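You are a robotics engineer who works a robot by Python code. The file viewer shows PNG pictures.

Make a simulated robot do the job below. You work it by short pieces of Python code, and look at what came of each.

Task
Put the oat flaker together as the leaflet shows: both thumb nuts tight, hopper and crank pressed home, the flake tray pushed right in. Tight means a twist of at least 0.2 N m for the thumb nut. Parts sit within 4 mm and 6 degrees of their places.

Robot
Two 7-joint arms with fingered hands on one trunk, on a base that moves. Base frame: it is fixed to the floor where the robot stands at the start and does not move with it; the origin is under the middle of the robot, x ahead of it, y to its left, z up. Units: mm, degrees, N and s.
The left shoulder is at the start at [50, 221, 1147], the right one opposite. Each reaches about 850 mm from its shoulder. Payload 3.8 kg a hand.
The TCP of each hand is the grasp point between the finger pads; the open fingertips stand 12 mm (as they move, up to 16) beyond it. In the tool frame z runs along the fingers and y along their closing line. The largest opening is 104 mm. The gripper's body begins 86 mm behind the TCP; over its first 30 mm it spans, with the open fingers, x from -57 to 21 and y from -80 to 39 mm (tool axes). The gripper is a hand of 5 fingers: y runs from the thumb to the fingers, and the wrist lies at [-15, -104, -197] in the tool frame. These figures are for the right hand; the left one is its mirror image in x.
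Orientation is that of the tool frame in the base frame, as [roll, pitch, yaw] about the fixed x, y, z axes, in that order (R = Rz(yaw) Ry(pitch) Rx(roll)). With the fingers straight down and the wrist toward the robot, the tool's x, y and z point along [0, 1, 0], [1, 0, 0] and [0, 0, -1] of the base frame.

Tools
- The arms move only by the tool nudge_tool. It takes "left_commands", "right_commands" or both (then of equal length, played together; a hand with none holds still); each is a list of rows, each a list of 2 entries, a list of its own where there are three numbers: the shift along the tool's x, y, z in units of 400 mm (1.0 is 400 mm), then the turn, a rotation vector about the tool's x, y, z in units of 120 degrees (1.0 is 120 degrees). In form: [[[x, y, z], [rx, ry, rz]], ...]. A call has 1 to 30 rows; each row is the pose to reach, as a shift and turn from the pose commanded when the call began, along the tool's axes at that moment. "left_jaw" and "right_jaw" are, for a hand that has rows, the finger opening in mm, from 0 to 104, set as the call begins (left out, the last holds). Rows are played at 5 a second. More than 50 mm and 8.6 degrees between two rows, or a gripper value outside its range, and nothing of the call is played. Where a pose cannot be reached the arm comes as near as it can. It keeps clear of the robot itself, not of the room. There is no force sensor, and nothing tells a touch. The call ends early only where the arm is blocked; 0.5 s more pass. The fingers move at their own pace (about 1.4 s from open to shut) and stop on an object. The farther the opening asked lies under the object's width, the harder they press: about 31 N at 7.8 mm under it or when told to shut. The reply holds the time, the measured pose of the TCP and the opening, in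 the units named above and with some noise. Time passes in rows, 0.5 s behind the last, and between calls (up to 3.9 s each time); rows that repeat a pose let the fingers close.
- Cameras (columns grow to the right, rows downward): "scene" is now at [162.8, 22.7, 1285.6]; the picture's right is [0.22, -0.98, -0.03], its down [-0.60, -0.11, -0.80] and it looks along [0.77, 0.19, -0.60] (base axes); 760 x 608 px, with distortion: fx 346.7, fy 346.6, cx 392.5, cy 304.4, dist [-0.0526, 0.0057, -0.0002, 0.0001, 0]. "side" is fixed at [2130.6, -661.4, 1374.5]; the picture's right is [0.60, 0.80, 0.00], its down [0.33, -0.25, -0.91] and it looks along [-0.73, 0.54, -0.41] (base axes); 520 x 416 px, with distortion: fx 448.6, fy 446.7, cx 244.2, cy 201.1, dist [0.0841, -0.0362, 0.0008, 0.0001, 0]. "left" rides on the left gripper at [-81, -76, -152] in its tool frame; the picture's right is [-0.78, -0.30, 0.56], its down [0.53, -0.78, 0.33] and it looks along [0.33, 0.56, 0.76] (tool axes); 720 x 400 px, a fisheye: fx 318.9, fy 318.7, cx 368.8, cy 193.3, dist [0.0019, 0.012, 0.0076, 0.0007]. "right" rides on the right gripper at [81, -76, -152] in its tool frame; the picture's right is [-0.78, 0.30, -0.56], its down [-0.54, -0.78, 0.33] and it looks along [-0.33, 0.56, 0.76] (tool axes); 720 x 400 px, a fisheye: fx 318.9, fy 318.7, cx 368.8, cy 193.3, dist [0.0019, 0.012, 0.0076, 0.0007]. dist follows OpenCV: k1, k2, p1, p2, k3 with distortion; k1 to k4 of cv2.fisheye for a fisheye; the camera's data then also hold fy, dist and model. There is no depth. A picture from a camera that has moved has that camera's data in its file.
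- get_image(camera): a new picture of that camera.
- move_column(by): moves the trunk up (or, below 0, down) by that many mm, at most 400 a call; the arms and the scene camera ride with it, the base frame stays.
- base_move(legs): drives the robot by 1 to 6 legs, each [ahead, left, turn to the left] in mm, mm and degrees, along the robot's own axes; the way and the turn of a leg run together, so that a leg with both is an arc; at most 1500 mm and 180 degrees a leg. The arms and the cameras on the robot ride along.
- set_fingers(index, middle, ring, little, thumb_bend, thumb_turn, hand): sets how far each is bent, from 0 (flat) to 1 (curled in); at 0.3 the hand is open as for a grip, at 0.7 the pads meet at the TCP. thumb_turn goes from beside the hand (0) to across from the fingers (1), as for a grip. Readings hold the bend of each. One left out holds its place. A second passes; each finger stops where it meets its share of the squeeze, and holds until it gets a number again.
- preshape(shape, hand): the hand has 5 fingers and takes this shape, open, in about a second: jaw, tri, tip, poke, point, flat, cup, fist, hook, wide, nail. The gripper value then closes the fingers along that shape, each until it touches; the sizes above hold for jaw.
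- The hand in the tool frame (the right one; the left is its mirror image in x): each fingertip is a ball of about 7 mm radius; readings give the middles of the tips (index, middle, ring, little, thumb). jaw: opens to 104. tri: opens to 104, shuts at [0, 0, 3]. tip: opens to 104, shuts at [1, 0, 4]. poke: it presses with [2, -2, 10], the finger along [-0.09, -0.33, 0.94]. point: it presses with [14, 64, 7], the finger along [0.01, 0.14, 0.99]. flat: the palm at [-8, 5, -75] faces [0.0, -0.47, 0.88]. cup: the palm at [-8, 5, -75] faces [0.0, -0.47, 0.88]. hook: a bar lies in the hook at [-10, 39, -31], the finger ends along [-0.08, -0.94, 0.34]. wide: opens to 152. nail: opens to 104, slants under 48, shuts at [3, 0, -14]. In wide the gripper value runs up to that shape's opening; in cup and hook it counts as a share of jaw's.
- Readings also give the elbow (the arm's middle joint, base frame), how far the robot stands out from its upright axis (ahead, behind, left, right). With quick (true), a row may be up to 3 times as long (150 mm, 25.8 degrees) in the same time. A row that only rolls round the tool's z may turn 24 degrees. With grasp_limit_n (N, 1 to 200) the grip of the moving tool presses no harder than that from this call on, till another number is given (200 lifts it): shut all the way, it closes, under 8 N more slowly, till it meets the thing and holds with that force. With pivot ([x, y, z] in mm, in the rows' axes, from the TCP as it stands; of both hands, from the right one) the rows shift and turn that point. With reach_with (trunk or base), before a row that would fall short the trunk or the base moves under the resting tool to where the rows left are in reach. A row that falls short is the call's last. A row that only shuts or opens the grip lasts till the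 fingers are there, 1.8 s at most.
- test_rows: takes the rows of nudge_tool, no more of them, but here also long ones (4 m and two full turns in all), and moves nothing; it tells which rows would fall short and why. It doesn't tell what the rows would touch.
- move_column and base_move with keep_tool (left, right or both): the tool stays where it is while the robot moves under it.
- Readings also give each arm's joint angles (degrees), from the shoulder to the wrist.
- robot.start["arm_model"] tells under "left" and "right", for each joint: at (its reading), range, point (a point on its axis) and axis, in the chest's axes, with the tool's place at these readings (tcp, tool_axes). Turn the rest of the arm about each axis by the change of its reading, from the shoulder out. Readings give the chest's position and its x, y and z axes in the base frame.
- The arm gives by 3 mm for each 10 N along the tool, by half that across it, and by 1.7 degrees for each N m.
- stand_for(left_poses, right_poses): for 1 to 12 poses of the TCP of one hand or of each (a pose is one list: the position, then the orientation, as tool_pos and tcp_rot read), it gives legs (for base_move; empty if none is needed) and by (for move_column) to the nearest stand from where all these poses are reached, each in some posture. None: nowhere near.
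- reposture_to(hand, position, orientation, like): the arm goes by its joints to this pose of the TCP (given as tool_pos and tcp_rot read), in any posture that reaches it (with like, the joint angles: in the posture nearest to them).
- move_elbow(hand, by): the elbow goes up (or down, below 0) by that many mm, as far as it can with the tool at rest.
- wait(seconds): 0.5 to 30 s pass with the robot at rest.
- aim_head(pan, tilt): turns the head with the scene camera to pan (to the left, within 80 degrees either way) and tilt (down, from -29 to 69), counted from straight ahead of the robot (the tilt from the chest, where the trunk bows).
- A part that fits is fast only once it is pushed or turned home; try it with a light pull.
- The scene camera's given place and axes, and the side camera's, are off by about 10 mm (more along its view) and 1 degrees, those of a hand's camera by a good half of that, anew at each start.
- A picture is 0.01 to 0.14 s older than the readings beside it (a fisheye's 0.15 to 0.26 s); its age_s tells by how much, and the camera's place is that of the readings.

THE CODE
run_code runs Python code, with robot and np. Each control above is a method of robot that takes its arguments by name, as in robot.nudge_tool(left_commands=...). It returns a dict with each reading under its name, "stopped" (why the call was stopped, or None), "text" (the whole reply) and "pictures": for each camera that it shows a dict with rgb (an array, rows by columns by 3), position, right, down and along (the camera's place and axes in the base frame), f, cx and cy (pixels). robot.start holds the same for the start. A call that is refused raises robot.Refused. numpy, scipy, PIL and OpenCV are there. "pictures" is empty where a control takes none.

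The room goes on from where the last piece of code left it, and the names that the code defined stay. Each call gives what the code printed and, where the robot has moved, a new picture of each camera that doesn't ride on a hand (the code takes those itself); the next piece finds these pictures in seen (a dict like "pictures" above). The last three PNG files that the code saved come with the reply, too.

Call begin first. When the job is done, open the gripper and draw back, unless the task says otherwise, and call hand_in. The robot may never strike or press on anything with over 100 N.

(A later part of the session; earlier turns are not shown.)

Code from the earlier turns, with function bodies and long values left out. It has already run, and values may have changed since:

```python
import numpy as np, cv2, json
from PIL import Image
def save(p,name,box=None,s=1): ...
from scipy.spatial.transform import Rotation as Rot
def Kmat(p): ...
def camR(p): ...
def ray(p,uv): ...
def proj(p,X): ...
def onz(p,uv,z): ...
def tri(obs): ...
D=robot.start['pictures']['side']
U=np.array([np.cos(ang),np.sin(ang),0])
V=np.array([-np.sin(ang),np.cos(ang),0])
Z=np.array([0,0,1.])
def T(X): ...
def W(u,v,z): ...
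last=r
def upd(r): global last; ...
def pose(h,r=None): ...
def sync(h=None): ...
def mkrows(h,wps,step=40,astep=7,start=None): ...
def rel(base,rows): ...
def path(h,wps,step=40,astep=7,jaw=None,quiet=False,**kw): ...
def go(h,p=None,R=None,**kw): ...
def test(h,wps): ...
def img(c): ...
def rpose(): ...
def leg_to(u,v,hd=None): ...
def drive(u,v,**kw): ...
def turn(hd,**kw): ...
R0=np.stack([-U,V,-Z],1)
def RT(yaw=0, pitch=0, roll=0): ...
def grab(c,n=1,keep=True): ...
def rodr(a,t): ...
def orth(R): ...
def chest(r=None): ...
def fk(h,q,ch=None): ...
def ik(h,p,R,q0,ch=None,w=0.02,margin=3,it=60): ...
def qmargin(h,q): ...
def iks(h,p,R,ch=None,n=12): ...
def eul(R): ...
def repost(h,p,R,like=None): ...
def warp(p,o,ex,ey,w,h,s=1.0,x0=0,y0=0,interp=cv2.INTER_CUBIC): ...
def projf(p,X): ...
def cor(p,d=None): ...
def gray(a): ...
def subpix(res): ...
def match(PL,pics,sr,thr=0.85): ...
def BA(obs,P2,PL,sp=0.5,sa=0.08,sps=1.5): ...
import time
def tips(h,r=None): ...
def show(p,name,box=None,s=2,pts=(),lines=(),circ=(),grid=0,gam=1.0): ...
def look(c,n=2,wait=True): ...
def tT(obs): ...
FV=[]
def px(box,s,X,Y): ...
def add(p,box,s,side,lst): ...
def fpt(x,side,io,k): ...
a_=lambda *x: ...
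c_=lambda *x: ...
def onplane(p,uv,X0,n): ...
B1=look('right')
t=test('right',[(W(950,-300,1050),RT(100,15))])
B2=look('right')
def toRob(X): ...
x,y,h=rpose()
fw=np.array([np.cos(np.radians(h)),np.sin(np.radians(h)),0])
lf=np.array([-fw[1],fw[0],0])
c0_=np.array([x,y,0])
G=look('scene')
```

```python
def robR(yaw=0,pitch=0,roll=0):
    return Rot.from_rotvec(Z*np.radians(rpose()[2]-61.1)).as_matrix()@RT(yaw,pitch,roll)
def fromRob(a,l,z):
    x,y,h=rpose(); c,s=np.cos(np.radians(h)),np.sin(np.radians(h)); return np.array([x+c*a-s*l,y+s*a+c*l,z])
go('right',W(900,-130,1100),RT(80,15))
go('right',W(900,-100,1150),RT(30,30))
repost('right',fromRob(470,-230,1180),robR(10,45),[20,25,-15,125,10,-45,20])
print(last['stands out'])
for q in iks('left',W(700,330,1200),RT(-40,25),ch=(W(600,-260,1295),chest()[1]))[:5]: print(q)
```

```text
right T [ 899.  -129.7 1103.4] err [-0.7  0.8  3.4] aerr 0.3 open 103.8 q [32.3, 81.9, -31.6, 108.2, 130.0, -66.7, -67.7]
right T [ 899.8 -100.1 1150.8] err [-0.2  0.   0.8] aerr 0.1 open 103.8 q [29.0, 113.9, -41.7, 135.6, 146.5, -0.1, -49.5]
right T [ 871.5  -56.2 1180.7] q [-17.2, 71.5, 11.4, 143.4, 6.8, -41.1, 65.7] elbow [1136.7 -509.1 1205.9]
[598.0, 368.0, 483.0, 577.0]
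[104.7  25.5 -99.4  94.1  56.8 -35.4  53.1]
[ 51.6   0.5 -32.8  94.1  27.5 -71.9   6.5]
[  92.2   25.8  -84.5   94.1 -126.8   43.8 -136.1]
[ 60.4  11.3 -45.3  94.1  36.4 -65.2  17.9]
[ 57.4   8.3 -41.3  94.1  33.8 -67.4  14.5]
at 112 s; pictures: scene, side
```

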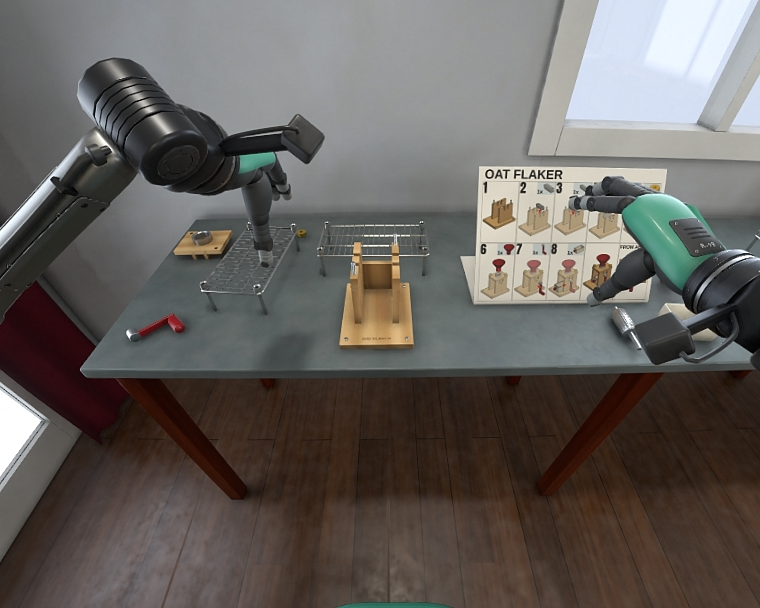

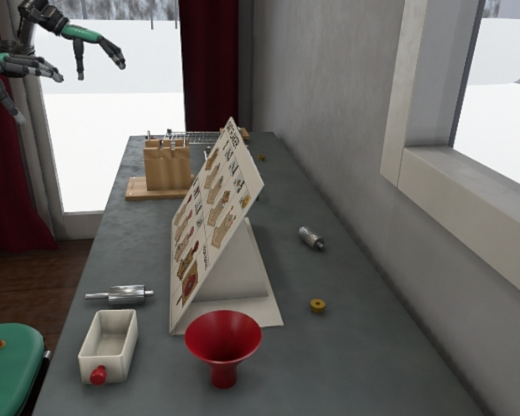

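```python
drive(590,-250)
print(T(pose('left')[0]),T(pose('right')[0]))
wp=(W(680,440,1150),RT(-30,15)); print(test('left',[wp]))
go('left',*wp); L1=look('left')
wp=(W(760,470,1110),RT(-40,15)); t=test('left',[wp]); print(t)
show(L1,'a.png',None,2,grid=50)
```

```text
robot [ 589.7 -239.1] 60.4
[ 442.9  285.4 1179.4] [ 826.4  219.1 1180.1]
every row is in reach
left fingertips at the last pose, as now bent (base frame): [[1261.0, 113.0, 1161.0], [1254.0, 128.0, 1161.0], [1245.0, 142.0, 1165.0], [1230.0, 151.0, 1182.0], [1161.0, 59.0, 1132.0]]
left T [ 682.2  441.8 1151.4] err [2.8 0.5 1.4] aerr 0.6 open 103.8 q [75.4, -0.6, -51.1, 52.0, 41.1, -57.4, 12.6]
left hand would fall short: row 1 (row 1: the arm is stretched; short by 37.0 mm and 4.0 degrees; no clear posture reaches the last pose from here; it does with the base 100.0 mm ahead and 0.0 to the left; with reach_with the robot looks for a place from which the rows are in reach)
left fingertips at the last pose, as now bent (base frame): [[1349.0, 91.0, 1121.0], [1344.0, 107.0, 1120.0], [1338.0, 123.0, 1125.0], [1325.0, 134.0, 1142.0], [1242.0, 56.0, 1092.0]]
at 117 s; pictures: scene, side, a.png
```

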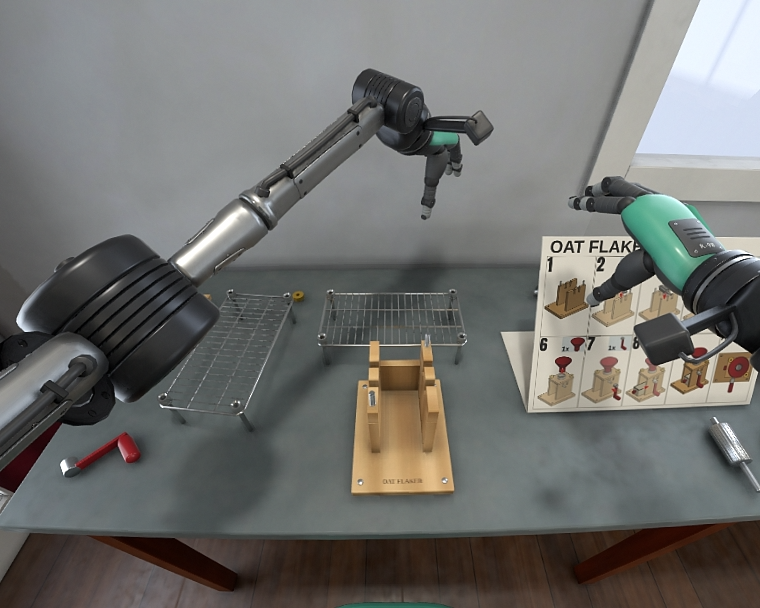

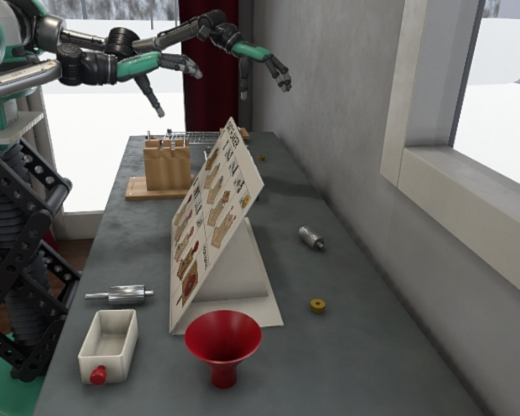

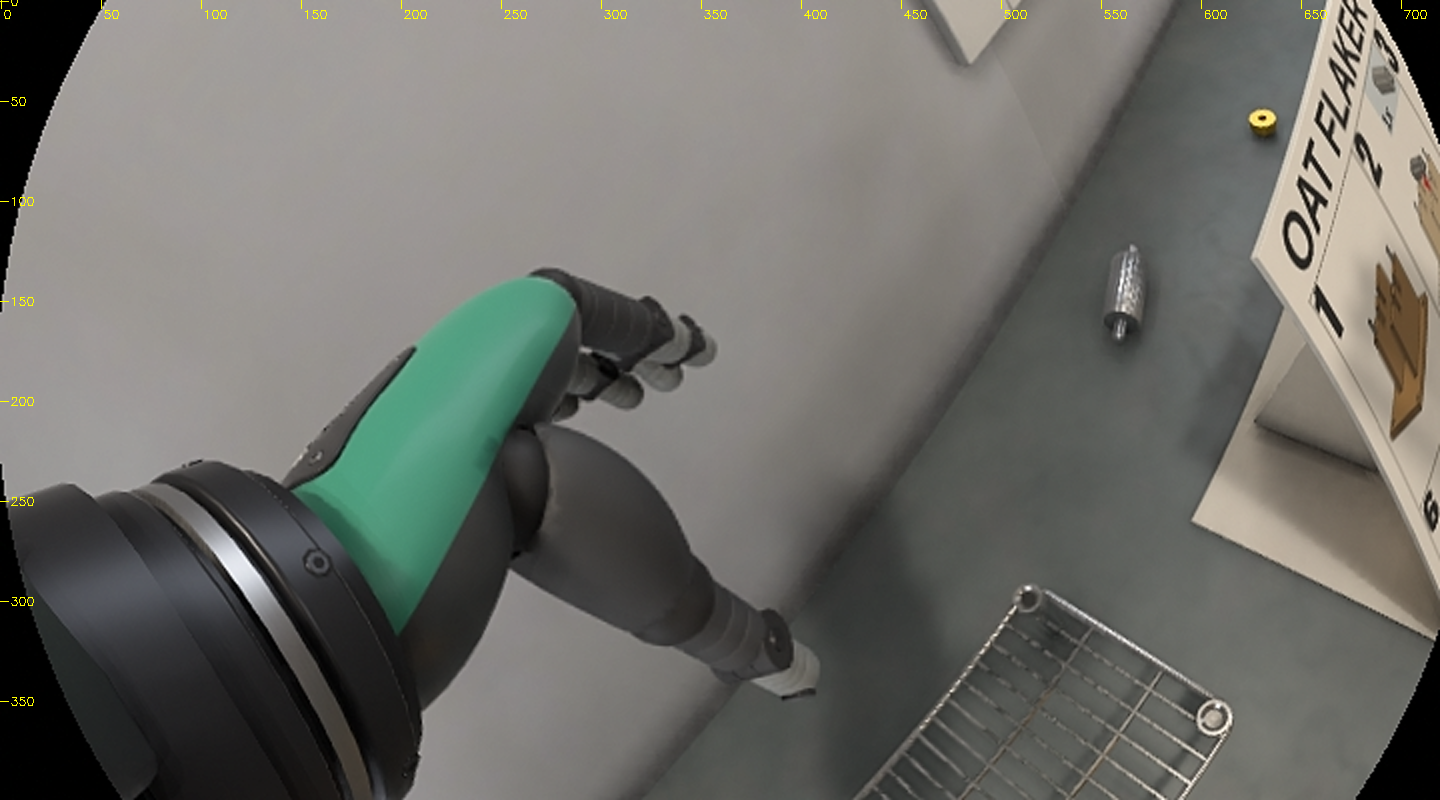

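```python
b_=lambda *x:px((320,20),3,*x); l_=lambda X,Y:((X+.5)/2-.5,(Y+.5)/2-.5)
print('roller near stub');tT([(L1,l_(1118,337)),(FV[3],b_(676,230))])
print(T(onz(L1,l_(1118,337),877)),T(onz(L1,l_(1134,247),877)),T(onz(L1,l_(1122,320),877)))
print('nut2',T(onz(L1,l_(1262,118),875)))
print('foot');tT([(L1,l_(1192,521)),(FV[3],b_(665,370)),(FV[2],b_(735,75))])
print('gusset');tT([(L1,l_(1256,421)),(FV[3],b_(771,341))])
print('leafTL');tT([(L1,l_(1252,258)),(G,(479,166))])
print('window');tT([(L1,l_(968,64)),(G,(528,154))])
print('wall',T(onz(L1,l_(900,455),861)))
# collision model (table coordinates)
def sdbox(P,lo,hi):
    d=np.maximum(np.array(lo)-P,P-np.array(hi)); return np.linalg.norm(np.maximum(d,0),axis=-1)+np.minimum(d.max(-1),0)
e2=np.array([0,150.,272.]); Lf=np.linalg.norm(e2); e2/=Lf; e3=np.cross([1,0,0],e2)
def sdleaf(P,u0=815,u1=1239):
    d=P-np.array([0,193,861.]); return sdbox(np.stack([P[:,0],d@e2,d@e3],1),[u0,0,-4],[u1,Lf,2])
OBS={'leaf':sdleaf,
 'gusset':lambda P:np.maximum(sdbox(P,[880,200,860],[1175,375,1040]),np.maximum((P-np.array([0,193,861.]))@e3,(P[:,1]-375)*0.9+(P[:,2]-861)*0.42)),
 'wall':lambda P:625-P[:,1],'window':lambda P:sdbox(P,[1030,590,1110],[2500,700,2500]),
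 'rack1':lambda P:sdbox(P,[455,285,860],[735,435,948]),'rack2':lambda P:sdbox(P,[205,165,860],[372,465,948]),
 'flaker':lambda P:sdbox(P,[558,114,860],[657,242,1028]),'table':lambda P:sdbox(P,[0,0,820],[3000,625,861]),
 'hopper':lambda P:sdbox(P,[1290,230,860],[1410,350,960])}
def spheres(h,q,ch):
    p,R,pts,ax=fk(h,q,ch); sx=1 if h=='right' else -1; out=[]
    def cap(a,b,r,n,nm):
        for t in np.linspace(0,1,n): out.append((a+(b-a)*t,r,nm))
    cap(pts[1],pts[3],55,5,'upper'); cap(pts[3],pts[3],68,1,'elbow'); cap(pts[3],pts[5],36,10,'fore'); cap(pts[5],pts[5],55,1,'wrist')
    tl=lambda x,y,z:p+R@np.array([sx*x,y,z])
    cap(tl(-15,-80,-165),tl(-15,-45,-118),42,3,'base'); cap(tl(-15,-25,-100),tl(-15,15,-65),38,3,'palm'); cap(tl(45,-88,-170),tl(88,-87,-167),32,2,'cam')
    return out
def clear(h,q,ch,skip=()):
    s=spheres(h,q,ch); P=T(np.array([a[0] for a in s])); r=np.array([a[1] for a in s]); best=(1e9,'','')
    for n,f in OBS.items():
        if n in skip: continue
        d=f(P)-r; i=d.argmin()
        if d[i]<best[0]: best=(round(float(d[i])),n,s[i][2])
    return best
def chest_at(u,v,hd,z):
    x=np.interp(z,[1000,1101,1152,1235,1295,1390],[70,29,10,-12,-22,-28]); tl=np.interp(z,[1000,1101,1152,1235,1295,1390],[19,11.8,8.1,3.5,1.3,0])
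    Rz=Rot.from_euler('z',61.1+hd,degrees=True).as_matrix()
    return W(u,v,z)+Rz@np.array([x,0,0]),Rz@Rot.from_euler('y',tl,degrees=True).as_matrix()
def RG(yaw,pitch,tilt):
    # closing line at yaw, pitched about tool x, tilted about tool y (tilt>0: fingers lean to the right)
    return Rot.from_rotvec(Z*np.radians(yaw)).as_matrix()@Rot.from_rotvec(U*np.radians(pitch)).as_matrix()@Rot.from_rotvec(-V*np.radians(tilt)).as_matrix()@R0
print(RG(0,0,30)[:,2]@U)
```

```text
roller near stub
[929.9 490.5 879.4] [0.2 0.2]
[931.4 491.5 877. ] [1020.2  516.3  877. ] [947.1 495.4 877. ]
nut2 [1209.5  450.4  875. ]
foot
[827.8 379.4 862.3] [0.4 0.8 1.1]
gusset
[911.  369.5 863.3] [0.5 0.5]
leafTL
[ 828.6  340.1 1125.2] [1. 1.]
window
[1039.3  621.4 1051.6] [2.7 2.7]
wall [773.2 618.8 861. ]
0.49999999999999994
at 117 s; pictures: none, as the robot has not moved
```

```python
OBS['leaf']=lambda P:sdleaf(P,826,1250); OBS['window']=lambda P:sdbox(P,[1030,595,1045],[2500,700,2500])
def vstand(hd,m=60):
    c=np.array([[135,140],[135,-140],[-180,140],[-180,-140]]); a=np.radians(hd)
    return -(np.max(c[:,0]*np.cos(a)-c[:,1]*np.sin(a)*1)+m) if False else -(np.max(c[:,0]*np.cos(a)-c[:,1]*np.sin(a))+m)
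print([round(vstand(h)) for h in (0,-30,-45,-60,-90,30,90)])
res=[];t=time.time()
PR=W(975,503.5,881)
for hd in (-45,-70,-90):
  for u in (500,600,700):
    for z in (1200,1330):
      ch=chest_at(u,vstand(hd),hd,z)
      for pitch in (0,-15,-30):
        for tilt in (15,30,45):
          R=RG(15,pitch,tilt)
          for q0 in ([30,70,-40,60,30,-40,0],[40,90,-70,60,90,-40,0]):
            q,e=ik('left',PR,R,q0,ch,it=25)
            if e<1.5: res.append((clear('left',q,ch,skip=('table',)),round(qmargin('left',q)),hd,u,z,pitch,tilt,q.round()))
print(time.time()-t,len(res))
res.sort(key=lambda a:-a[0][0])
for a in res[:40]: print(a)
```

```text
[-195, -247, -254, -249, -200, -247, -200]
15.003630876541138 181
((62, 'leaf', 'fore'), 45, -90, 500, 1200, -30, 45, array([ 44.,  89., -65.,  72.,  76., -30., 127.]))
((51, 'leaf', 'fore'), 59, -70, 700, 1200, -30, 45, array([ 45.,  88., -64.,  80.,  82., -29., 109.]))
((51, 'leaf', 'fore'), 57, -90, 500, 1200, -30, 30, array([ 52.,  82., -62.,  59.,  85., -50., 101.]))
((47, 'leaf', 'fore'), 40, -90, 500, 1330, -30, 45, array([ 17.,  47.,   4.,  42.,  43., -37.,  95.]))
((46, 'leaf', 'fore'), 35, -90, 600, 1200, -30, 45, array([ 35., 107., -74.,  88.,  77., -15., 137.]))
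((44, 'leaf', 'fore'), 40, -90, 500, 1330, -30, 45, array([ 36.,  66., -65.,  42.,  82., -21., 113.]))
((42, 'leaf', 'fore'), 44, -90, 600, 1200, -30, 30, array([ 40., 103., -69.,  79., 100., -35., 102.]))
((39, 'leaf', 'fore'), 29, -90, 600, 1330, -30, 45, array([  4.,  83., -50.,  66.,  63., -10., 143.]))
((39, 'leaf', 'fore'), 40, -90, 700, 1330, -30, 30, array([ 24.,  95., -83.,  72., 124., -11.,  82.]))
((38, 'leaf', 'fore'), 23, -90, 500, 1200, -15, 45, array([ 43.,  89., -65.,  79.,  44., -37., 149.]))
((37, 'leaf', 'fore'), 66, -70, 700, 1200, -30, 30, array([ 52.,  81., -61.,  70.,  86., -49.,  91.]))
((36, 'leaf', 'fore'), 55, -90, 600, 1330, -30, 30, array([ 34.,  81., -75.,  57., 102., -26.,  96.]))
((35, 'flaker', 'elbow'), 48, -70, 600, 1200, -30, 30, array([ 67.,  61., -64.,  50.,  77., -56.,  89.]))
((35, 'flaker', 'elbow'), 63, -70, 600, 1200, -30, 45, array([ 57.,  70., -63.,  65.,  72., -39., 109.]))
((35, 'window', 'cam'), 53, -90, 600, 1200, -30, 15, array([ 45.,  94., -63.,  66.,  97., -57.,  87.]))
((35, 'window', 'cam'), 36, -90, 700, 1200, -30, 15, array([ 40., 111., -76.,  81., 113., -43.,  81.]))
((35, 'window', 'cam'), 36, -90, 700, 1200, -30, 15, array([ 37., 111., -74.,  81., 115., -42.,  80.]))
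((35, 'window', 'cam'), 49, -90, 700, 1330, -30, 15, array([ 30.,  90., -80.,  63., 115., -33.,  78.]))
((32, 'leaf', 'fore'), 52, -70, 700, 1330, -30, 45, array([ 13.,  46.,   0.,  54.,  54., -40.,  81.]))
((32, 'leaf', 'fore'), 52, -70, 700, 1330, -30, 45, array([ 38.,  67., -69.,  54.,  91., -18.,  94.]))
((32, 'leaf', 'fore'), 56, -90, 600, 1330, -30, 30, array([ -3.,  51.,  20.,  58.,  49., -54.,  84.]))
((32, 'leaf', 'fore'), 31, -90, 700, 1200, -30, 30, array([ 45., 116., -86.,  90., 113., -24.,  90.]))
((30, 'leaf', 'fore'), 9, -90, 600, 1200, -15, 45, array([ 58., 106., -91.,  95.,  35., -30., 163.]))
((30, 'leaf', 'fore'), 30, -90, 700, 1200, -30, 30, array([ 28., 117., -78.,  90., 130., -18.,  80.]))
((28, 'leaf', 'fore'), 33, -70, 700, 1200, -15, 45, array([ 43.,  90., -65.,  89.,  44., -31., 139.]))
((28, 'leaf', 'fore'), 39, -90, 600, 1330, -30, 15, array([ 41.,  72., -70.,  41.,  99., -47.,  78.]))
((27, 'leaf', 'fore'), 53, -90, 500, 1200, -15, 30, array([ 48.,  83., -60.,  70.,  60., -51., 119.]))
((24, 'flaker', 'elbow'), 49, -90, 500, 1330, -15, 45, array([ 13.,  39.,  13.,  51.,  11., -37., 106.]))
((24, 'leaf', 'fore'), 11, -90, 700, 1200, -30, 45, array([ 34., 118., -88.,  97., 153.,   1.,  62.]))
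((24, 'leaf', 'fore'), 54, -90, 700, 1330, -15, 15, array([ 33.,  93., -81.,  77.,  70., -33., 118.]))
((24, 'leaf', 'fore'), 38, -90, 700, 1330, -30, 45, array([  36.,   95., -101.,   78.,  126.,    9.,   90.]))
((23, 'leaf', 'fore'), 34, -90, 500, 1200, -30, 15, array([ 68.,  69., -65.,  36.,  82., -68.,  80.]))
((23, 'leaf', 'fore'), 15, -90, 500, 1330, -15, 45, array([ 40.,  67., -75.,  51.,  35., -25., 157.]))
((22, 'flaker', 'elbow'), 30, -70, 500, 1200, -30, 45, array([ 72.,  46., -70.,  32.,  76., -40.,  97.]))
((22, 'leaf', 'fore'), 18, -70, 600, 1330, -30, 45, array([ 53.,  43., -66.,  20.,  96., -26.,  75.]))
((21, 'leaf', 'fore'), 19, -70, 600, 1330, -30, 45, array([ 45.,  36., -14.,  21.,  52., -34.,  71.]))
((20, 'leaf', 'fore'), 60, -70, 600, 1200, -15, 30, array([ 59.,  64., -58.,  64.,  53., -55., 105.]))
((20, 'leaf', 'fore'), 47, -90, 700, 1330, -30, 30, array([-19.,  37.,  46.,  72.,  44., -61.,  74.]))
((17, 'leaf', 'fore'), 47, -70, 700, 1200, -30, 15, array([ 64.,  71., -63.,  56.,  81., -68.,  77.]))
((17, 'leaf', 'fore'), 30, -70, 700, 1330, -15, 45, array([ 29.,  67., -58.,  64.,  30., -22., 142.]))
at 117 s; pictures: none, as the robot has not moved
```

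```python
go('left',W(500,300,1200),RT(-20,15))
def jaw(h,w,n=1,**kw):
    r=upd(robot.nudge_tool(**{h+'_commands':[[[0,0,0],[0,0,0]]]*n,h+'_jaw':w},**kw)); return r
def shape(h,s): return upd(robot.preshape(shape=s,hand=h))
ims=[]
for s in ['tri','tip','nail','jaw']:
    shape('left',s); print(s,last['left_opening'],last['left_bend'],last['left_fingertips'])
    for w in (60,32,10):
        jaw('left',w); print('  ',w,last['left_opening'],last['left_bend'],last['left_fingertips'])
        if w==32:
            p=look('scene',1); uv=projf(p,pose('left')[0])[0]
            p2=look('right',1,False); ims.append(show(look('left',1,False),None,(150,100,450,360),1.5))
Image.fromarray(np.vstack([np.hstack(ims[:2]),np.hstack(ims[2:])])).save('a.png')
```

```text
left T [ 498.4  302.2 1199.2] err [-0.3  2.7 -0.8] aerr 0.3 open 103.8 q [60.0, 38.2, -41.2, 112.1, 44.3, -80.2, 32.6]
tri 102.0 [0.31, 0.3, 0.94, 0.93, 0.3, 0.97] [[-8.2, 57.8, 2.0], [8.9, 59.1, 4.2], [25.6, -6.5, -53.7], [36.0, -8.7, -57.3], [-0.1, -59.8, 1.6]]
   60 59.2 [0.47, 0.47, 0.95, 0.96, 0.47, 1.0] [[-9.8, 36.6, 3.4], [8.7, 36.2, 3.6], [24.4, -7.2, -55.2], [37.7, -7.9, -62.3], [-0.2, -37.7, 2.8]]
   32 28.7 [0.58, 0.58, 0.95, 0.96, 0.58, 1.0] [[-9.1, 23.2, 4.1], [8.4, 22.3, 4.5], [24.4, -7.2, -55.2], [35.9, -7.8, -61.5], [-0.4, -22.3, 2.9]]
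   10 8.3 [0.67, 0.67, 0.95, 0.96, 0.67, 1.0] [[-9.1, 10.4, 4.2], [8.5, 11.4, 3.5], [25.1, -7.3, -56.2], [36.5, -8.7, -61.7], [0.1, -11.5, 2.8]]
tip 90.9 [0.32, 0.92, 0.95, 0.96, 0.34, 0.98] [[-0.7, 57.9, 1.6], [8.5, -4.5, -46.4], [25.2, -7.3, -54.8], [36.5, -8.7, -61.7], [-0.3, -58.2, 1.7]]
   60 60.0 [0.47, 0.93, 0.95, 0.96, 0.46, 1.0] [[0.4, 35.8, 3.8], [9.3, -3.8, -46.9], [25.2, -7.3, -54.8], [35.5, -8.5, -62.4], [-0.7, -38.0, 3.3]]
   32 31.6 [0.6, 0.93, 0.96, 0.97, 0.58, 1.0] [[0.3, 21.2, 3.0], [8.5, -4.4, -47.9], [24.6, -7.4, -55.6], [36.8, -8.1, -62.6], [0.3, -21.6, 1.4]]
   10 10.6 [0.71, 0.95, 0.97, 0.98, 0.66, 1.0] [[-3.1, 4.6, 1.7], [8.6, -4.6, -49.8], [25.0, -6.7, -58.0], [36.8, -7.9, -64.1], [-0.5, -4.4, 1.7]]
nail 91.5 [0.31, 0.93, 0.95, 0.96, 0.35, 0.98] [[-0.2, 58.0, 1.9], [8.9, -3.6, -46.7], [24.6, -7.0, -55.7], [37.5, -8.3, -62.0], [-0.3, -58.2, 2.1]]
   60 60.6 [0.5, 0.93, 0.95, 0.96, 0.38, 1.0] [[-0.1, 37.5, -5.7], [8.9, -3.6, -46.7], [24.6, -7.0, -55.7], [37.5, -8.3, -62.0], [1.3, -38.1, -5.6]]
   32 31.4 [0.7, 0.93, 0.95, 0.96, 0.5, 1.0] [[-1.3, 23.1, -14.3], [8.9, -3.6, -46.7], [25.2, -6.7, -54.8], [36.3, -8.2, -61.6], [-1.5, -24.1, -15.3]]
   10 9.3 [0.74, 0.93, 0.95, 0.96, 0.5, 1.0] [[-4.2, 12.2, -13.1], [8.9, -3.6, -46.7], [24.7, -7.6, -56.0], [36.7, -8.2, -61.5], [-3.8, -12.7, -16.4]]
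jaw 99.0 [0.32, 0.34, 0.34, 0.41, 0.31, 0.97] [[-5.5, 54.9, 3.6], [11.3, 53.3, 3.4], [27.7, 54.9, 0.2], [43.2, 47.2, -13.8], [-1.0, -58.3, 1.9]]
   60 58.3 [0.47, 0.47, 0.47, 0.48, 0.48, 1.0] [[-7.0, 35.9, 4.0], [11.2, 36.6, 3.6], [28.3, 38.1, 0.6], [42.5, 36.1, -10.9], [0.2, -37.2, 3.2]]
   32 27.5 [0.58, 0.58, 0.58, 0.58, 0.59, 1.0] [[-7.1, 22.0, 4.8], [10.7, 21.6, 3.8], [27.0, 23.7, 0.3], [43.3, 26.0, -13.5], [-0.2, -22.6, 2.7]]
   10 7.2 [0.67, 0.66, 0.66, 0.67, 0.68, 1.0] [[-5.9, 10.5, 3.8], [11.3, 12.1, 3.3], [27.3, 12.8, -0.4], [43.0, 13.6, -13.0], [-0.2, -11.1, 3.1]]
at 141 s; pictures: scene, side, a.png
```

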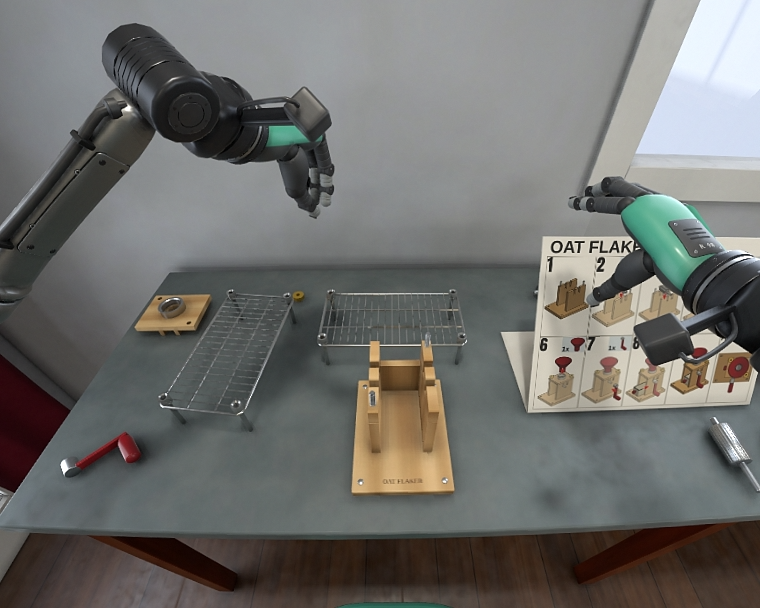

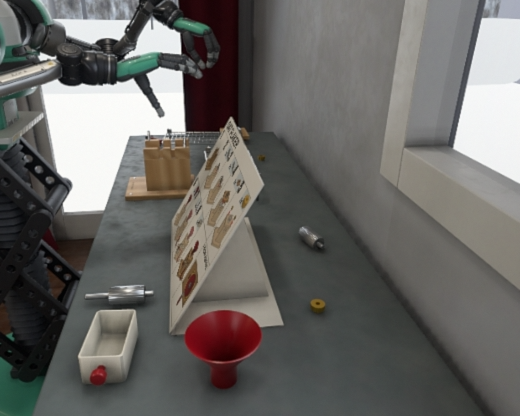

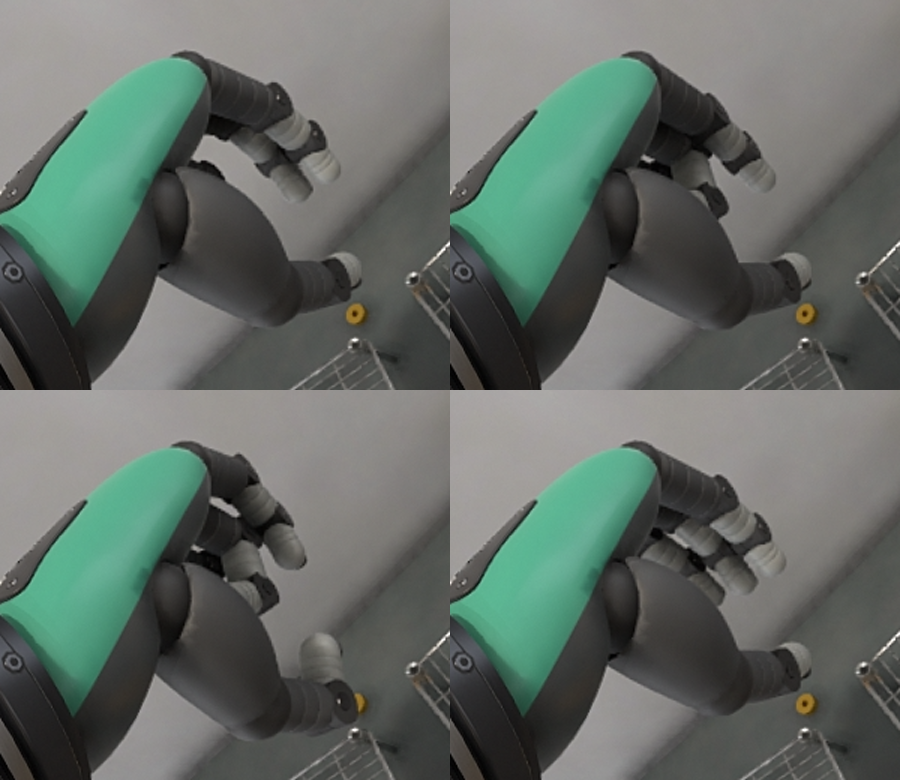

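```python
res=[];t=time.time()
for hd,us in ((-90,(430,500,570,640)),(-70,(600,680))):
  for u in us:
    for z in (1230,1330):
      ch=chest_at(u,vstand(hd,55),hd,z)
      for nm,P_,R in [('s25',W(970,502,882),RG(5,-10,25)),('s30',W(970,502,882),RG(3,-10,32)),('end0',W(975,503.5,891),RG(-74.5,0,0)),('end15',W(975,503.5,891),RG(-74.5,0,15))]:
          for q0 in ([30,70,-40,60,30,-40,0],[40,90,-70,60,90,-40,90]):
            q,e=ik('left',P_,R,q0,ch,it=25)
            if e<1.5: res.append((clear('left',q,ch,skip=('table',)),round(qmargin('left',q)),hd,u,z,nm,q.round(),T(fk('left',q,ch)[2][3]).round()))
print(time.time()-t,len(res))
res.sort(key=lambda a:-a[0][0])
for a in res[:40]: print(a)
```

```text
4.206989049911499 68
((46, 'leaf', 'cam'), 45, -90, 500, 1230, 'end0', array([ 49.,  74., -55.,  47., 102., -41., -23.]), array([ 613.,  301., 1168.]))
((46, 'leaf', 'cam'), 43, -90, 570, 1230, 'end0', array([ 27.,  91., -52.,  65., 121., -30., -25.]), array([ 622.,  319., 1220.]))
((46, 'leaf', 'cam'), 44, -90, 570, 1230, 'end0', array([ 45.,  91., -69.,  65., 120., -30., -25.]), array([ 621.,  319., 1218.]))
((46, 'leaf', 'cam'), 43, -90, 570, 1330, 'end0', array([ 25.,  72., -48.,  45., 118., -29., -37.]), array([ 648.,  297., 1237.]))
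((46, 'leaf', 'cam'), 35, -90, 640, 1230, 'end0', array([ 60., 103., -90.,  76., 129., -25., -33.]), array([ 639.,  317., 1247.]))
((46, 'leaf', 'cam'), 40, -90, 640, 1230, 'end0', array([ 70., 103., -98.,  76., 124., -27., -30.]), array([ 634.,  317., 1239.]))
((46, 'leaf', 'cam'), 23, -90, 640, 1330, 'end0', array([-17.,  84., -22.,  61., 141., -21., -48.]), array([ 668.,  315., 1281.]))
((46, 'leaf', 'cam'), 53, -90, 640, 1330, 'end0', array([ 43.,  87., -91.,  61., -18.,  18., 119.]), array([ 684.,  316., 1297.]))
((44, 'leaf', 'fore'), 43, -90, 570, 1330, 'end0', array([ 13.,  65., -17.,  45.,  96., -37., -33.]), array([ 640.,  287., 1207.]))
((40, 'leaf', 'fore'), 54, -70, 680, 1230, 'end0', array([ 51.,  70., -55.,  56., 101., -45., -32.]), array([ 635.,  270., 1159.]))
((38, 'flaker', 'elbow'), 45, -90, 500, 1230, 'end0', array([ 30.,  65., -12.,  47.,  76., -51., -23.]), array([ 613.,  287., 1124.]))
((37, 'leaf', 'fore'), 56, -90, 500, 1230, 's30', array([ 45.,  84., -66.,  71.,  56., -38., 116.]), array([ 576.,  314., 1192.]))
((36, 'leaf', 'fore'), 49, -90, 430, 1230, 's30', array([ 58.,  68., -70.,  51.,  58., -41., 104.]), array([ 573.,  288., 1159.]))
((32, 'leaf', 'fore'), 61, -70, 600, 1230, 's30', array([ 58.,  66., -69.,  63.,  56., -41.,  98.]), array([ 582.,  267., 1152.]))
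((31, 'leaf', 'fore'), 45, -90, 570, 1230, 's30', array([ 42.,  97., -74.,  84.,  54., -30., 127.]), array([ 601.,  319., 1238.]))
((31, 'wall', 'wrist'), 45, -90, 570, 1230, 'end15', array([  9.,  66.,  12.,  47.,  93., -61., -33.]), array([ 639.,  295., 1117.]))
((31, 'wall', 'wrist'), 26, -90, 570, 1230, 'end15', array([ 29.,  83., -47.,  47., 138., -46., -41.]), array([ 642.,  313., 1184.]))
((31, 'wall', 'wrist'), 3, -90, 640, 1230, 'end15', array([ 56.,  97., -91.,  60., 161., -40., -54.]), array([ 664.,  320., 1231.]))
((31, 'wall', 'wrist'), 5, -90, 640, 1230, 'end15', array([ 63.,  97., -96.,  60., 159., -41., -53.]), array([ 662.,  320., 1228.]))
((31, 'wall', 'wrist'), 35, -90, 640, 1330, 'end15', array([  0.,  68., -12.,  38., 129., -48., -53.]), array([ 683.,  295., 1216.]))
((31, 'wall', 'wrist'), 36, -90, 640, 1330, 'end15', array([ 43.,  78., -95.,  38.,   4.,  42., 109.]), array([ 714.,  305., 1261.]))
((31, 'wall', 'wrist'), 26, -70, 680, 1230, 'end15', array([ 59.,  58., -48.,  28., 109., -62., -47.]), array([ 696.,  259., 1145.]))
((30, 'leaf', 'fore'), 26, -70, 680, 1230, 'end15', array([ 52.,  50.,  -9.,  28.,  76., -70., -47.]), array([ 708.,  249., 1124.]))
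((29, 'leaf', 'fore'), 29, -70, 600, 1230, 'end0', array([ 67.,  51., -60.,  31.,  96., -49., -37.]), array([ 655.,  248., 1150.]))
((29, 'leaf', 'fore'), 66, -70, 680, 1230, 's30', array([ 47.,  81., -65.,  78.,  57., -36., 103.]), array([ 591.,  272., 1182.]))
((28, 'leaf', 'fore'), 61, -90, 570, 1330, 's30', array([ -5.,  45.,  20.,  67.,  26., -45.,  84.]), array([ 592.,  238., 1127.]))
((27, 'leaf', 'fore'), 47, -90, 500, 1330, 's30', array([ 16.,  49.,  -1.,  49.,  28., -41.,  88.]), array([ 594.,  245., 1151.]))
((25, 'leaf', 'fore'), 64, -90, 500, 1230, 's25', array([ 50.,  80., -66.,  67.,  59., -47., 108.]), array([ 592.,  310., 1184.]))
((25, 'leaf', 'fore'), 47, -90, 500, 1330, 's30', array([ 41.,  67., -71.,  49.,  55., -28., 115.]), array([ 612.,  285., 1231.]))
((25, 'leaf', 'fore'), 38, -90, 640, 1230, 's30', array([ 52., 107., -91.,  93.,  47., -25., 134.]), array([ 625.,  314., 1266.]))
((25, 'leaf', 'fore'), 29, -70, 600, 1230, 'end0', array([ 58.,  44., -21.,  31.,  65., -57., -39.]), array([ 665.,  235., 1124.]))
((23, 'leaf', 'fore'), 38, -90, 570, 1330, 's30', array([ 28.,  81., -69.,  67.,  44., -24., 134.]), array([ 630.,  310., 1268.]))
((21, 'flaker', 'elbow'), 46, -90, 640, 1330, 's30', array([-20.,  39.,  34.,  78.,  28., -46.,  79.]), array([ 602.,  221., 1117.]))
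((19, 'leaf', 'fore'), 41, -90, 430, 1230, 's25', array([ 65.,  64., -73.,  43.,  61., -48.,  97.]), array([ 598.,  275., 1160.]))
((19, 'leaf', 'fore'), 53, -90, 570, 1230, 's25', array([ 41.,  94., -69.,  81.,  60., -40., 116.]), array([ 610.,  319., 1230.]))
((17, 'leaf', 'fore'), 57, -70, 680, 1330, 's30', array([ 15.,  46.,  -5.,  59.,  35., -41.,  74.]), array([ 623.,  204., 1139.]))
((16, 'leaf', 'fore'), 12, -90, 640, 1330, 's30', array([ 30.,  91., -83.,  78.,  25., -19., 160.]), array([ 671.,  318., 1309.]))
((16, 'leaf', 'fore'), 57, -70, 600, 1230, 's25', array([ 64.,  62., -72.,  59.,  57., -49.,  94.]), array([ 602.,  265., 1155.]))
((16, 'leaf', 'fore'), 57, -70, 680, 1330, 's30', array([ 42.,  66., -70.,  59.,  54., -25., 102.]), array([ 629.,  255., 1227.]))
((15, 'leaf', 'fore'), 68, -70, 680, 1230, 's25', array([ 52.,  78., -66.,  76.,  57., -45.,  98.]), array([ 606.,  273., 1177.]))
at 141 s; pictures: none, as the robot has not moved
```

```python
shape('left','tri'); jaw('left',56)
drive(520,-520)
turn(-28.9)
drive(500,-500)
upd(robot.move_column(by=-40)); sync()
print(last['chest position'],last['stands out'])
RGr=RG(3,-10,32)
chF=chest_at(500,-200,-90,last['chest position'][2])
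q=np.array([45,84,-66,71,56,-38,116.])
for P_ in [W(970,502,883),W(955,502,925),W(900,502,970),W(820,502,1040),W(730,490,1120)]:
    q,e=ik('left',P_,RGr,q,chF); print(T(P_),q,round(e,1),clear('left',q,chF,skip=('table',)),T(fk('left',q,chF)[2][3]))
qA=q
```

```text
robot [ 519.  -524.5] 60.1
robot [ 522.2 -524.8] -27.2
robot [ 498.2 -500.2] -27.1
[581.7, -644.4, 1254.1] [600.0, 376.0, 438.0, 520.0]
[970. 502. 883.] [ 43.9  80.  -67.   65.   56.2 -35.4 114.6] 0.0 (33, 'leaf', 'fore') [ 584.2  303.9 1201.4]
[955. 502. 925.] [ 44.5  87.5 -66.2  73.5  58.5 -38.3 114.6] 0.0 (26, 'leaf', 'wrist') [ 559.8  311.7 1230.7]
[900. 502. 970.] [ 44.4 102.2 -69.5  87.3  62.8 -36.3 116.8] 0.0 (30, 'leaf', 'wrist') [ 509.1  312.4 1285.2]
[ 820.  502. 1040.] [ 48.  121.7 -73.4 101.   74.1 -33.5 108.9] 0.0 (65, 'wall', 'palm') [ 438.7  284.5 1349.4]
[ 730.  490. 1120.] [ 58.2 141.3 -75.4 111.   90.4 -38.   89.4] 0.0 (77, 'wall', 'palm') [ 355.7  225.9 1377.7]
at 153 s; pictures: scene, side
```

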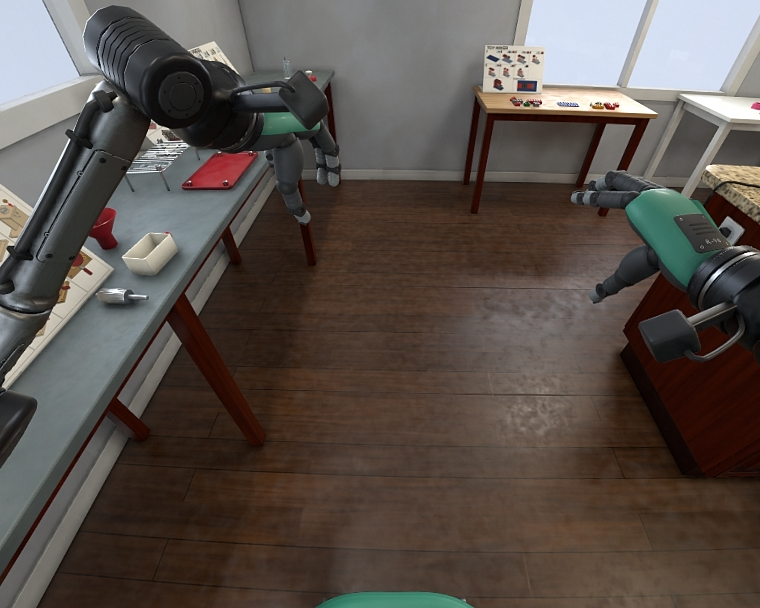

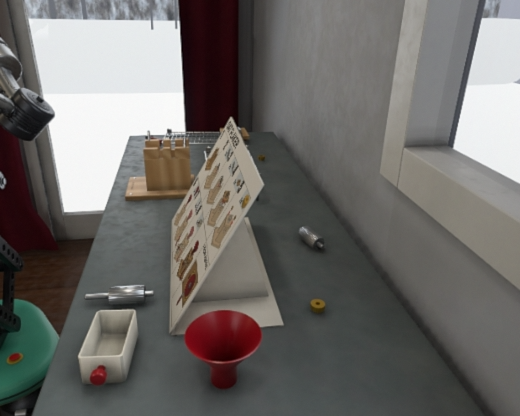

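```python
turn(-28.9)
wps=[(W(950,-100,1150),RG(-45,0,15)),(W(750,170,1100),RGr)]
print(test('left',wps))
def st(h,skip=('table',)):
    q=np.array(last[h+'_joint angles']); print('  clear',clear(h,q,chest(),skip),'elbow',T(last[h+'_elbow']),'qm',qmargin(h,q))
go('left',*wps[0]); st('left')
go('left',*wps[1]); st('left')
upd(robot.aim_head(pan=55,tilt=35))
```

```text
robot [ 496.4 -502.5] -28.8
every row is in reach
left fingertips at the last pose, as now bent (base frame): [[1165.0, -158.0, 1095.0], [1151.0, -153.0, 1086.0], [1095.0, -164.0, 1134.0], [1082.0, -160.0, 1134.0], [1127.0, -218.0, 1103.0]]
left T [ 949.8  -97.7 1148.3] err [ 0.9  2.2 -1.7] aerr 0.3 open 55.9 q [20.4, 59.9, 11.9, 122.1, 45.8, -103.2, 64.2]
  clear (103, 'flaker', 'elbow') elbow [ 594.   -27.  1128.1] qm 11.799999999999997
left T [ 750.6  171.3 1101.5] err [1.1 0.8 1.5] aerr 0.3 open 56.1 q [-5.6, 36.2, 71.2, 113.7, 29.5, -102.6, 57.2]
  clear (87, 'flaker', 'palm') elbow [ 502.6  -86.3 1034.2] qm 12.400000000000006
at 160 s; pictures: scene, side
```

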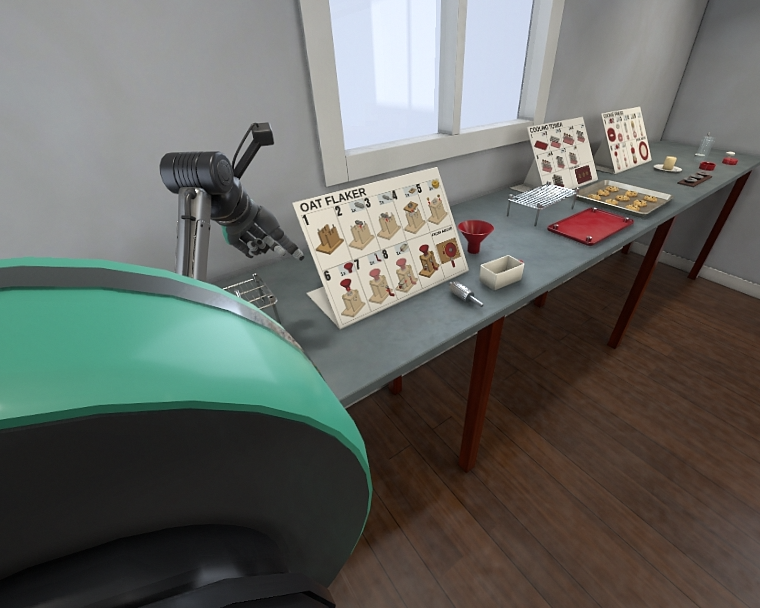

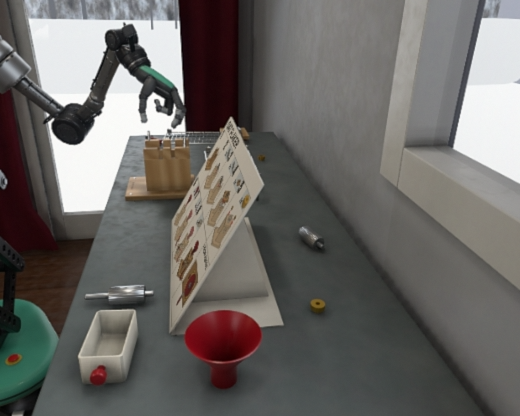

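```python
def elbow(h,by):
    r=upd(robot.move_elbow(hand=h,by=by)); print(last[h+'_joint angles'],T(pose(h)[0])); st(h)
elbow('left',280)
print(last['text'])
```

```text
[102.5, 11.2, 89.1, 113.8, -59.6, -75.7, -24.9] [ 750.   170.9 1101.8]
  clear (88, 'flaker', 'palm') elbow [ 799.3 -194.4 1300.6] qm 30.200000000000003
time_s: 163.1
left_tool_pos: [1140.7, -183.8, 1101.8]
left_tcp_rot: [-168.1, 31.3, 160.5]
left_opening: 56.1
left_shape: tri
left_bend: [0.49, 0.48, 0.95, 0.96, 0.48, 1.0]
left_fingertips: [[-8.8, 34.9, 4.2], [7.8, 35.1, 4.2], [25.8, -6.5, -55.5], [35.7, -9.3, -62.4], [0.3, -36.0, 3.4]]
left_joint angles: [102.5, 11.2, 89.1, 113.8, -59.6, -75.7, -24.9]
left_elbow: [1007.3, -527.5, 1300.6]
right_tool_pos: [896.6, -1079.6, 1134.2]
right_tcp_rot: [135.7, 0.2, 70.8]
right_opening: 103.8
right_shape: jaw
right_bend: [0.3, 0.3, 0.3, 0.3, 0.3, 0.97]
right_fingertips: [[6.0, 57.0, 3.1], [-11.4, 58.9, 3.5], [-27.9, 58.9, -0.2], [-43.9, 57.3, -19.2], [0.3, -59.0, 2.4]]
right_joint angles: [-8.9, 47.9, 9.2, 144.0, 18.8, -46.3, 34.6]
right_elbow: [395.4, -1043.1, 1057.9]
trunk travel left (down, up): [-325.0, 131.0]
robot x, y, heading: [593.2, -650.7, -28.8]
stands out: [526.0, 374.0, 743.0, 521.0]
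chest position: [581.7, -643.0, 1253.6]
chest axes: [[0.8741, -0.4834, -0.0475], [0.484, 0.8751, 0.0], [0.0416, -0.0229, 0.9989]]
head pan, tilt: [55.0, 34.9]
at 163 s; pictures: scene, side
```

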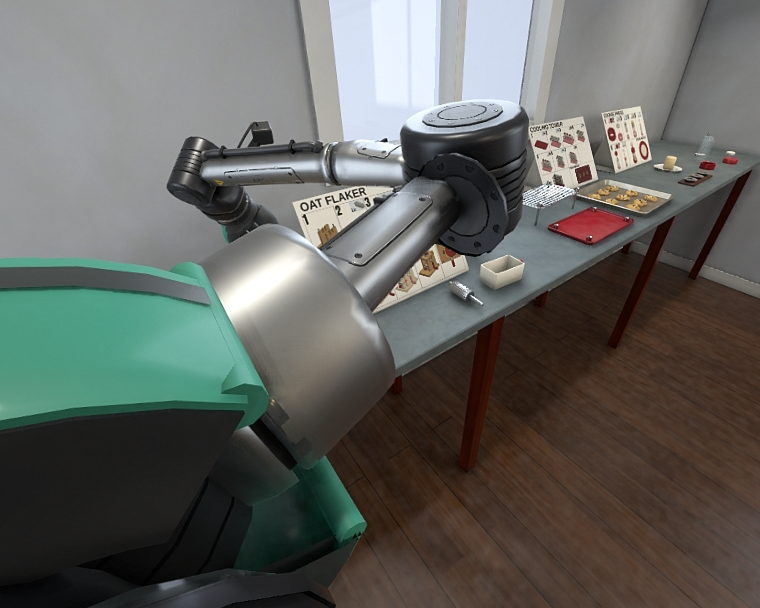

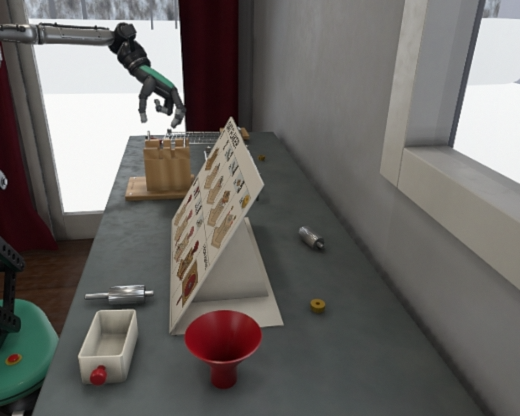

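```python
drive(497,-800)
pA=pose('left')[0]+np.array([0,0,-10])
q,e=ik('left',pA,RGr,[50,125,-72,105,75,-36,105]); print(q,e,T(fk('left',q)[2][3]))
repost('left',pA,RGr,q); st('left')
```

```text
robot [ 499.9 -805.8] -28.7
[ 54.3 138.3 -76.3 114.   81.6 -34.4 101. ] 0.003342329514941531 [ 370.4 -363.6 1381.3]
left T [ 749.  -125.7 1089.8] q [53.8, 138.1, -76.3, 113.4, 81.7, -34.0, 100.9] elbow [ 373.  -364.9 1383.3]
  clear (210, 'flaker', 'palm') elbow [ 373.  -364.9 1383.3] qm 8.900000000000006
at 173 s; pictures: scene, side
```

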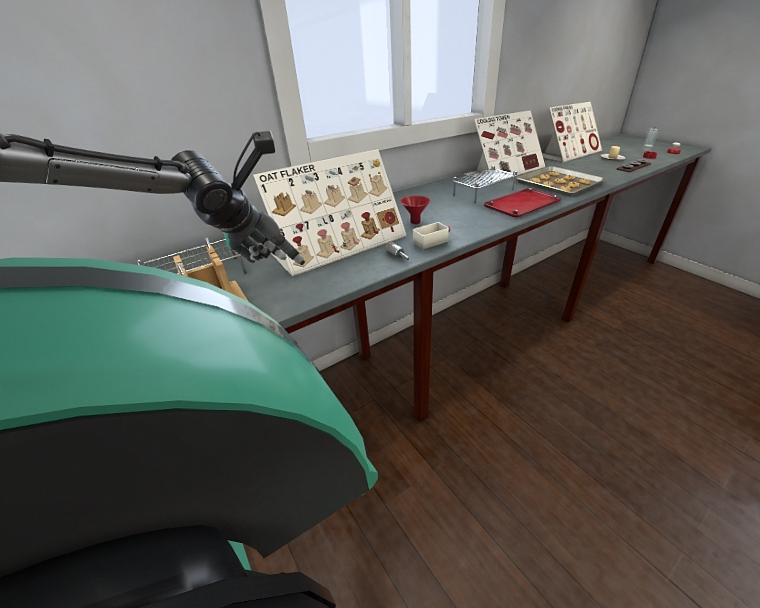

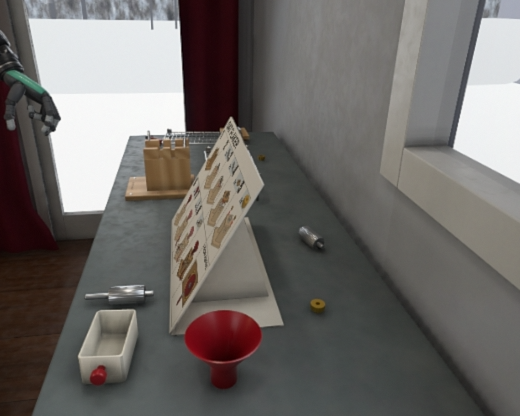

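```python
drive(500,-450); st('left'); print(T(pose('left')[0]))
drive(500,-260); st('left'); print(T(pose('left')[0]))
```

```text
robot [ 499.4 -437.9] -28.5
  clear (76, 'flaker', 'palm') elbow [ 368.1   -0.3 1383.4] qm 8.900000000000006
[ 745.   242.2 1088.7]
robot [ 496.7 -264.8] -28.4
  clear (118, 'leaf', 'palm') elbow [ 370.1  173.8 1381.4] qm 8.900000000000006
[ 743.5  412.5 1090.4]
at 177 s; pictures: scene, side
```

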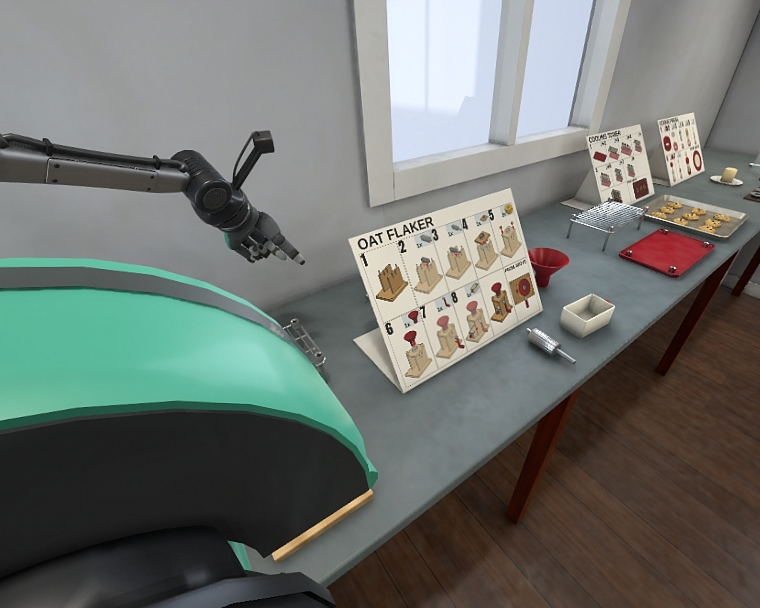

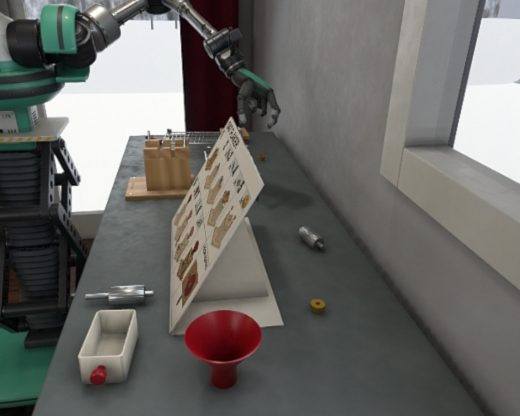

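```python
drive(497,-207); st('left')
for P_ in [W(780,495,1040),W(815,500,980),W(850,502,940)]:
    go('left',P_,RGr); st('left')
    if clear('left',np.array(last['left_joint angles']),chest(),('table',))[0]<35: break
L2=look('left'); show(L2,'a.png',None,2,grid=50,pts=[W(930,491,878),W(1020,516,878)])
```

```text
robot [ 496.5 -204.4] -28.2
  clear (93, 'wall', 'palm') elbow [ 370.2  231.7 1383.3] qm 8.900000000000006
left T [ 779.2  496.1 1039.5] err [-0.2  1.3 -0.5] aerr 0.2 open 55.8 q [51.8, 126.6, -78.6, 104.8, 75.0, -31.2, 106.2]
  clear (70, 'wall', 'palm') elbow [ 404.9  267.2 1354.8] qm 20.400000000000006
left T [816.  499.7 981.2] err [ 0.8 -0.8  1.2] aerr 0.2 open 55.8 q [51.0, 115.5, -81.7, 98.4, 63.5, -29.6, 117.0]
  clear (66, 'wall', 'palm') elbow [ 448.4  294.4 1321.4] qm 31.5
left T [852.  502.1 942.8] err [ 1.7 -0.9  2.8] aerr 0.2 open 55.8 q [50.8, 105.8, -82.3, 90.9, 58.3, -30.0, 121.4]
  clear (60, 'leaf', 'wrist') elbow [ 483.1  304.3 1289.9] qm 41.2
at 182 s; pictures: scene, side, a.png
```

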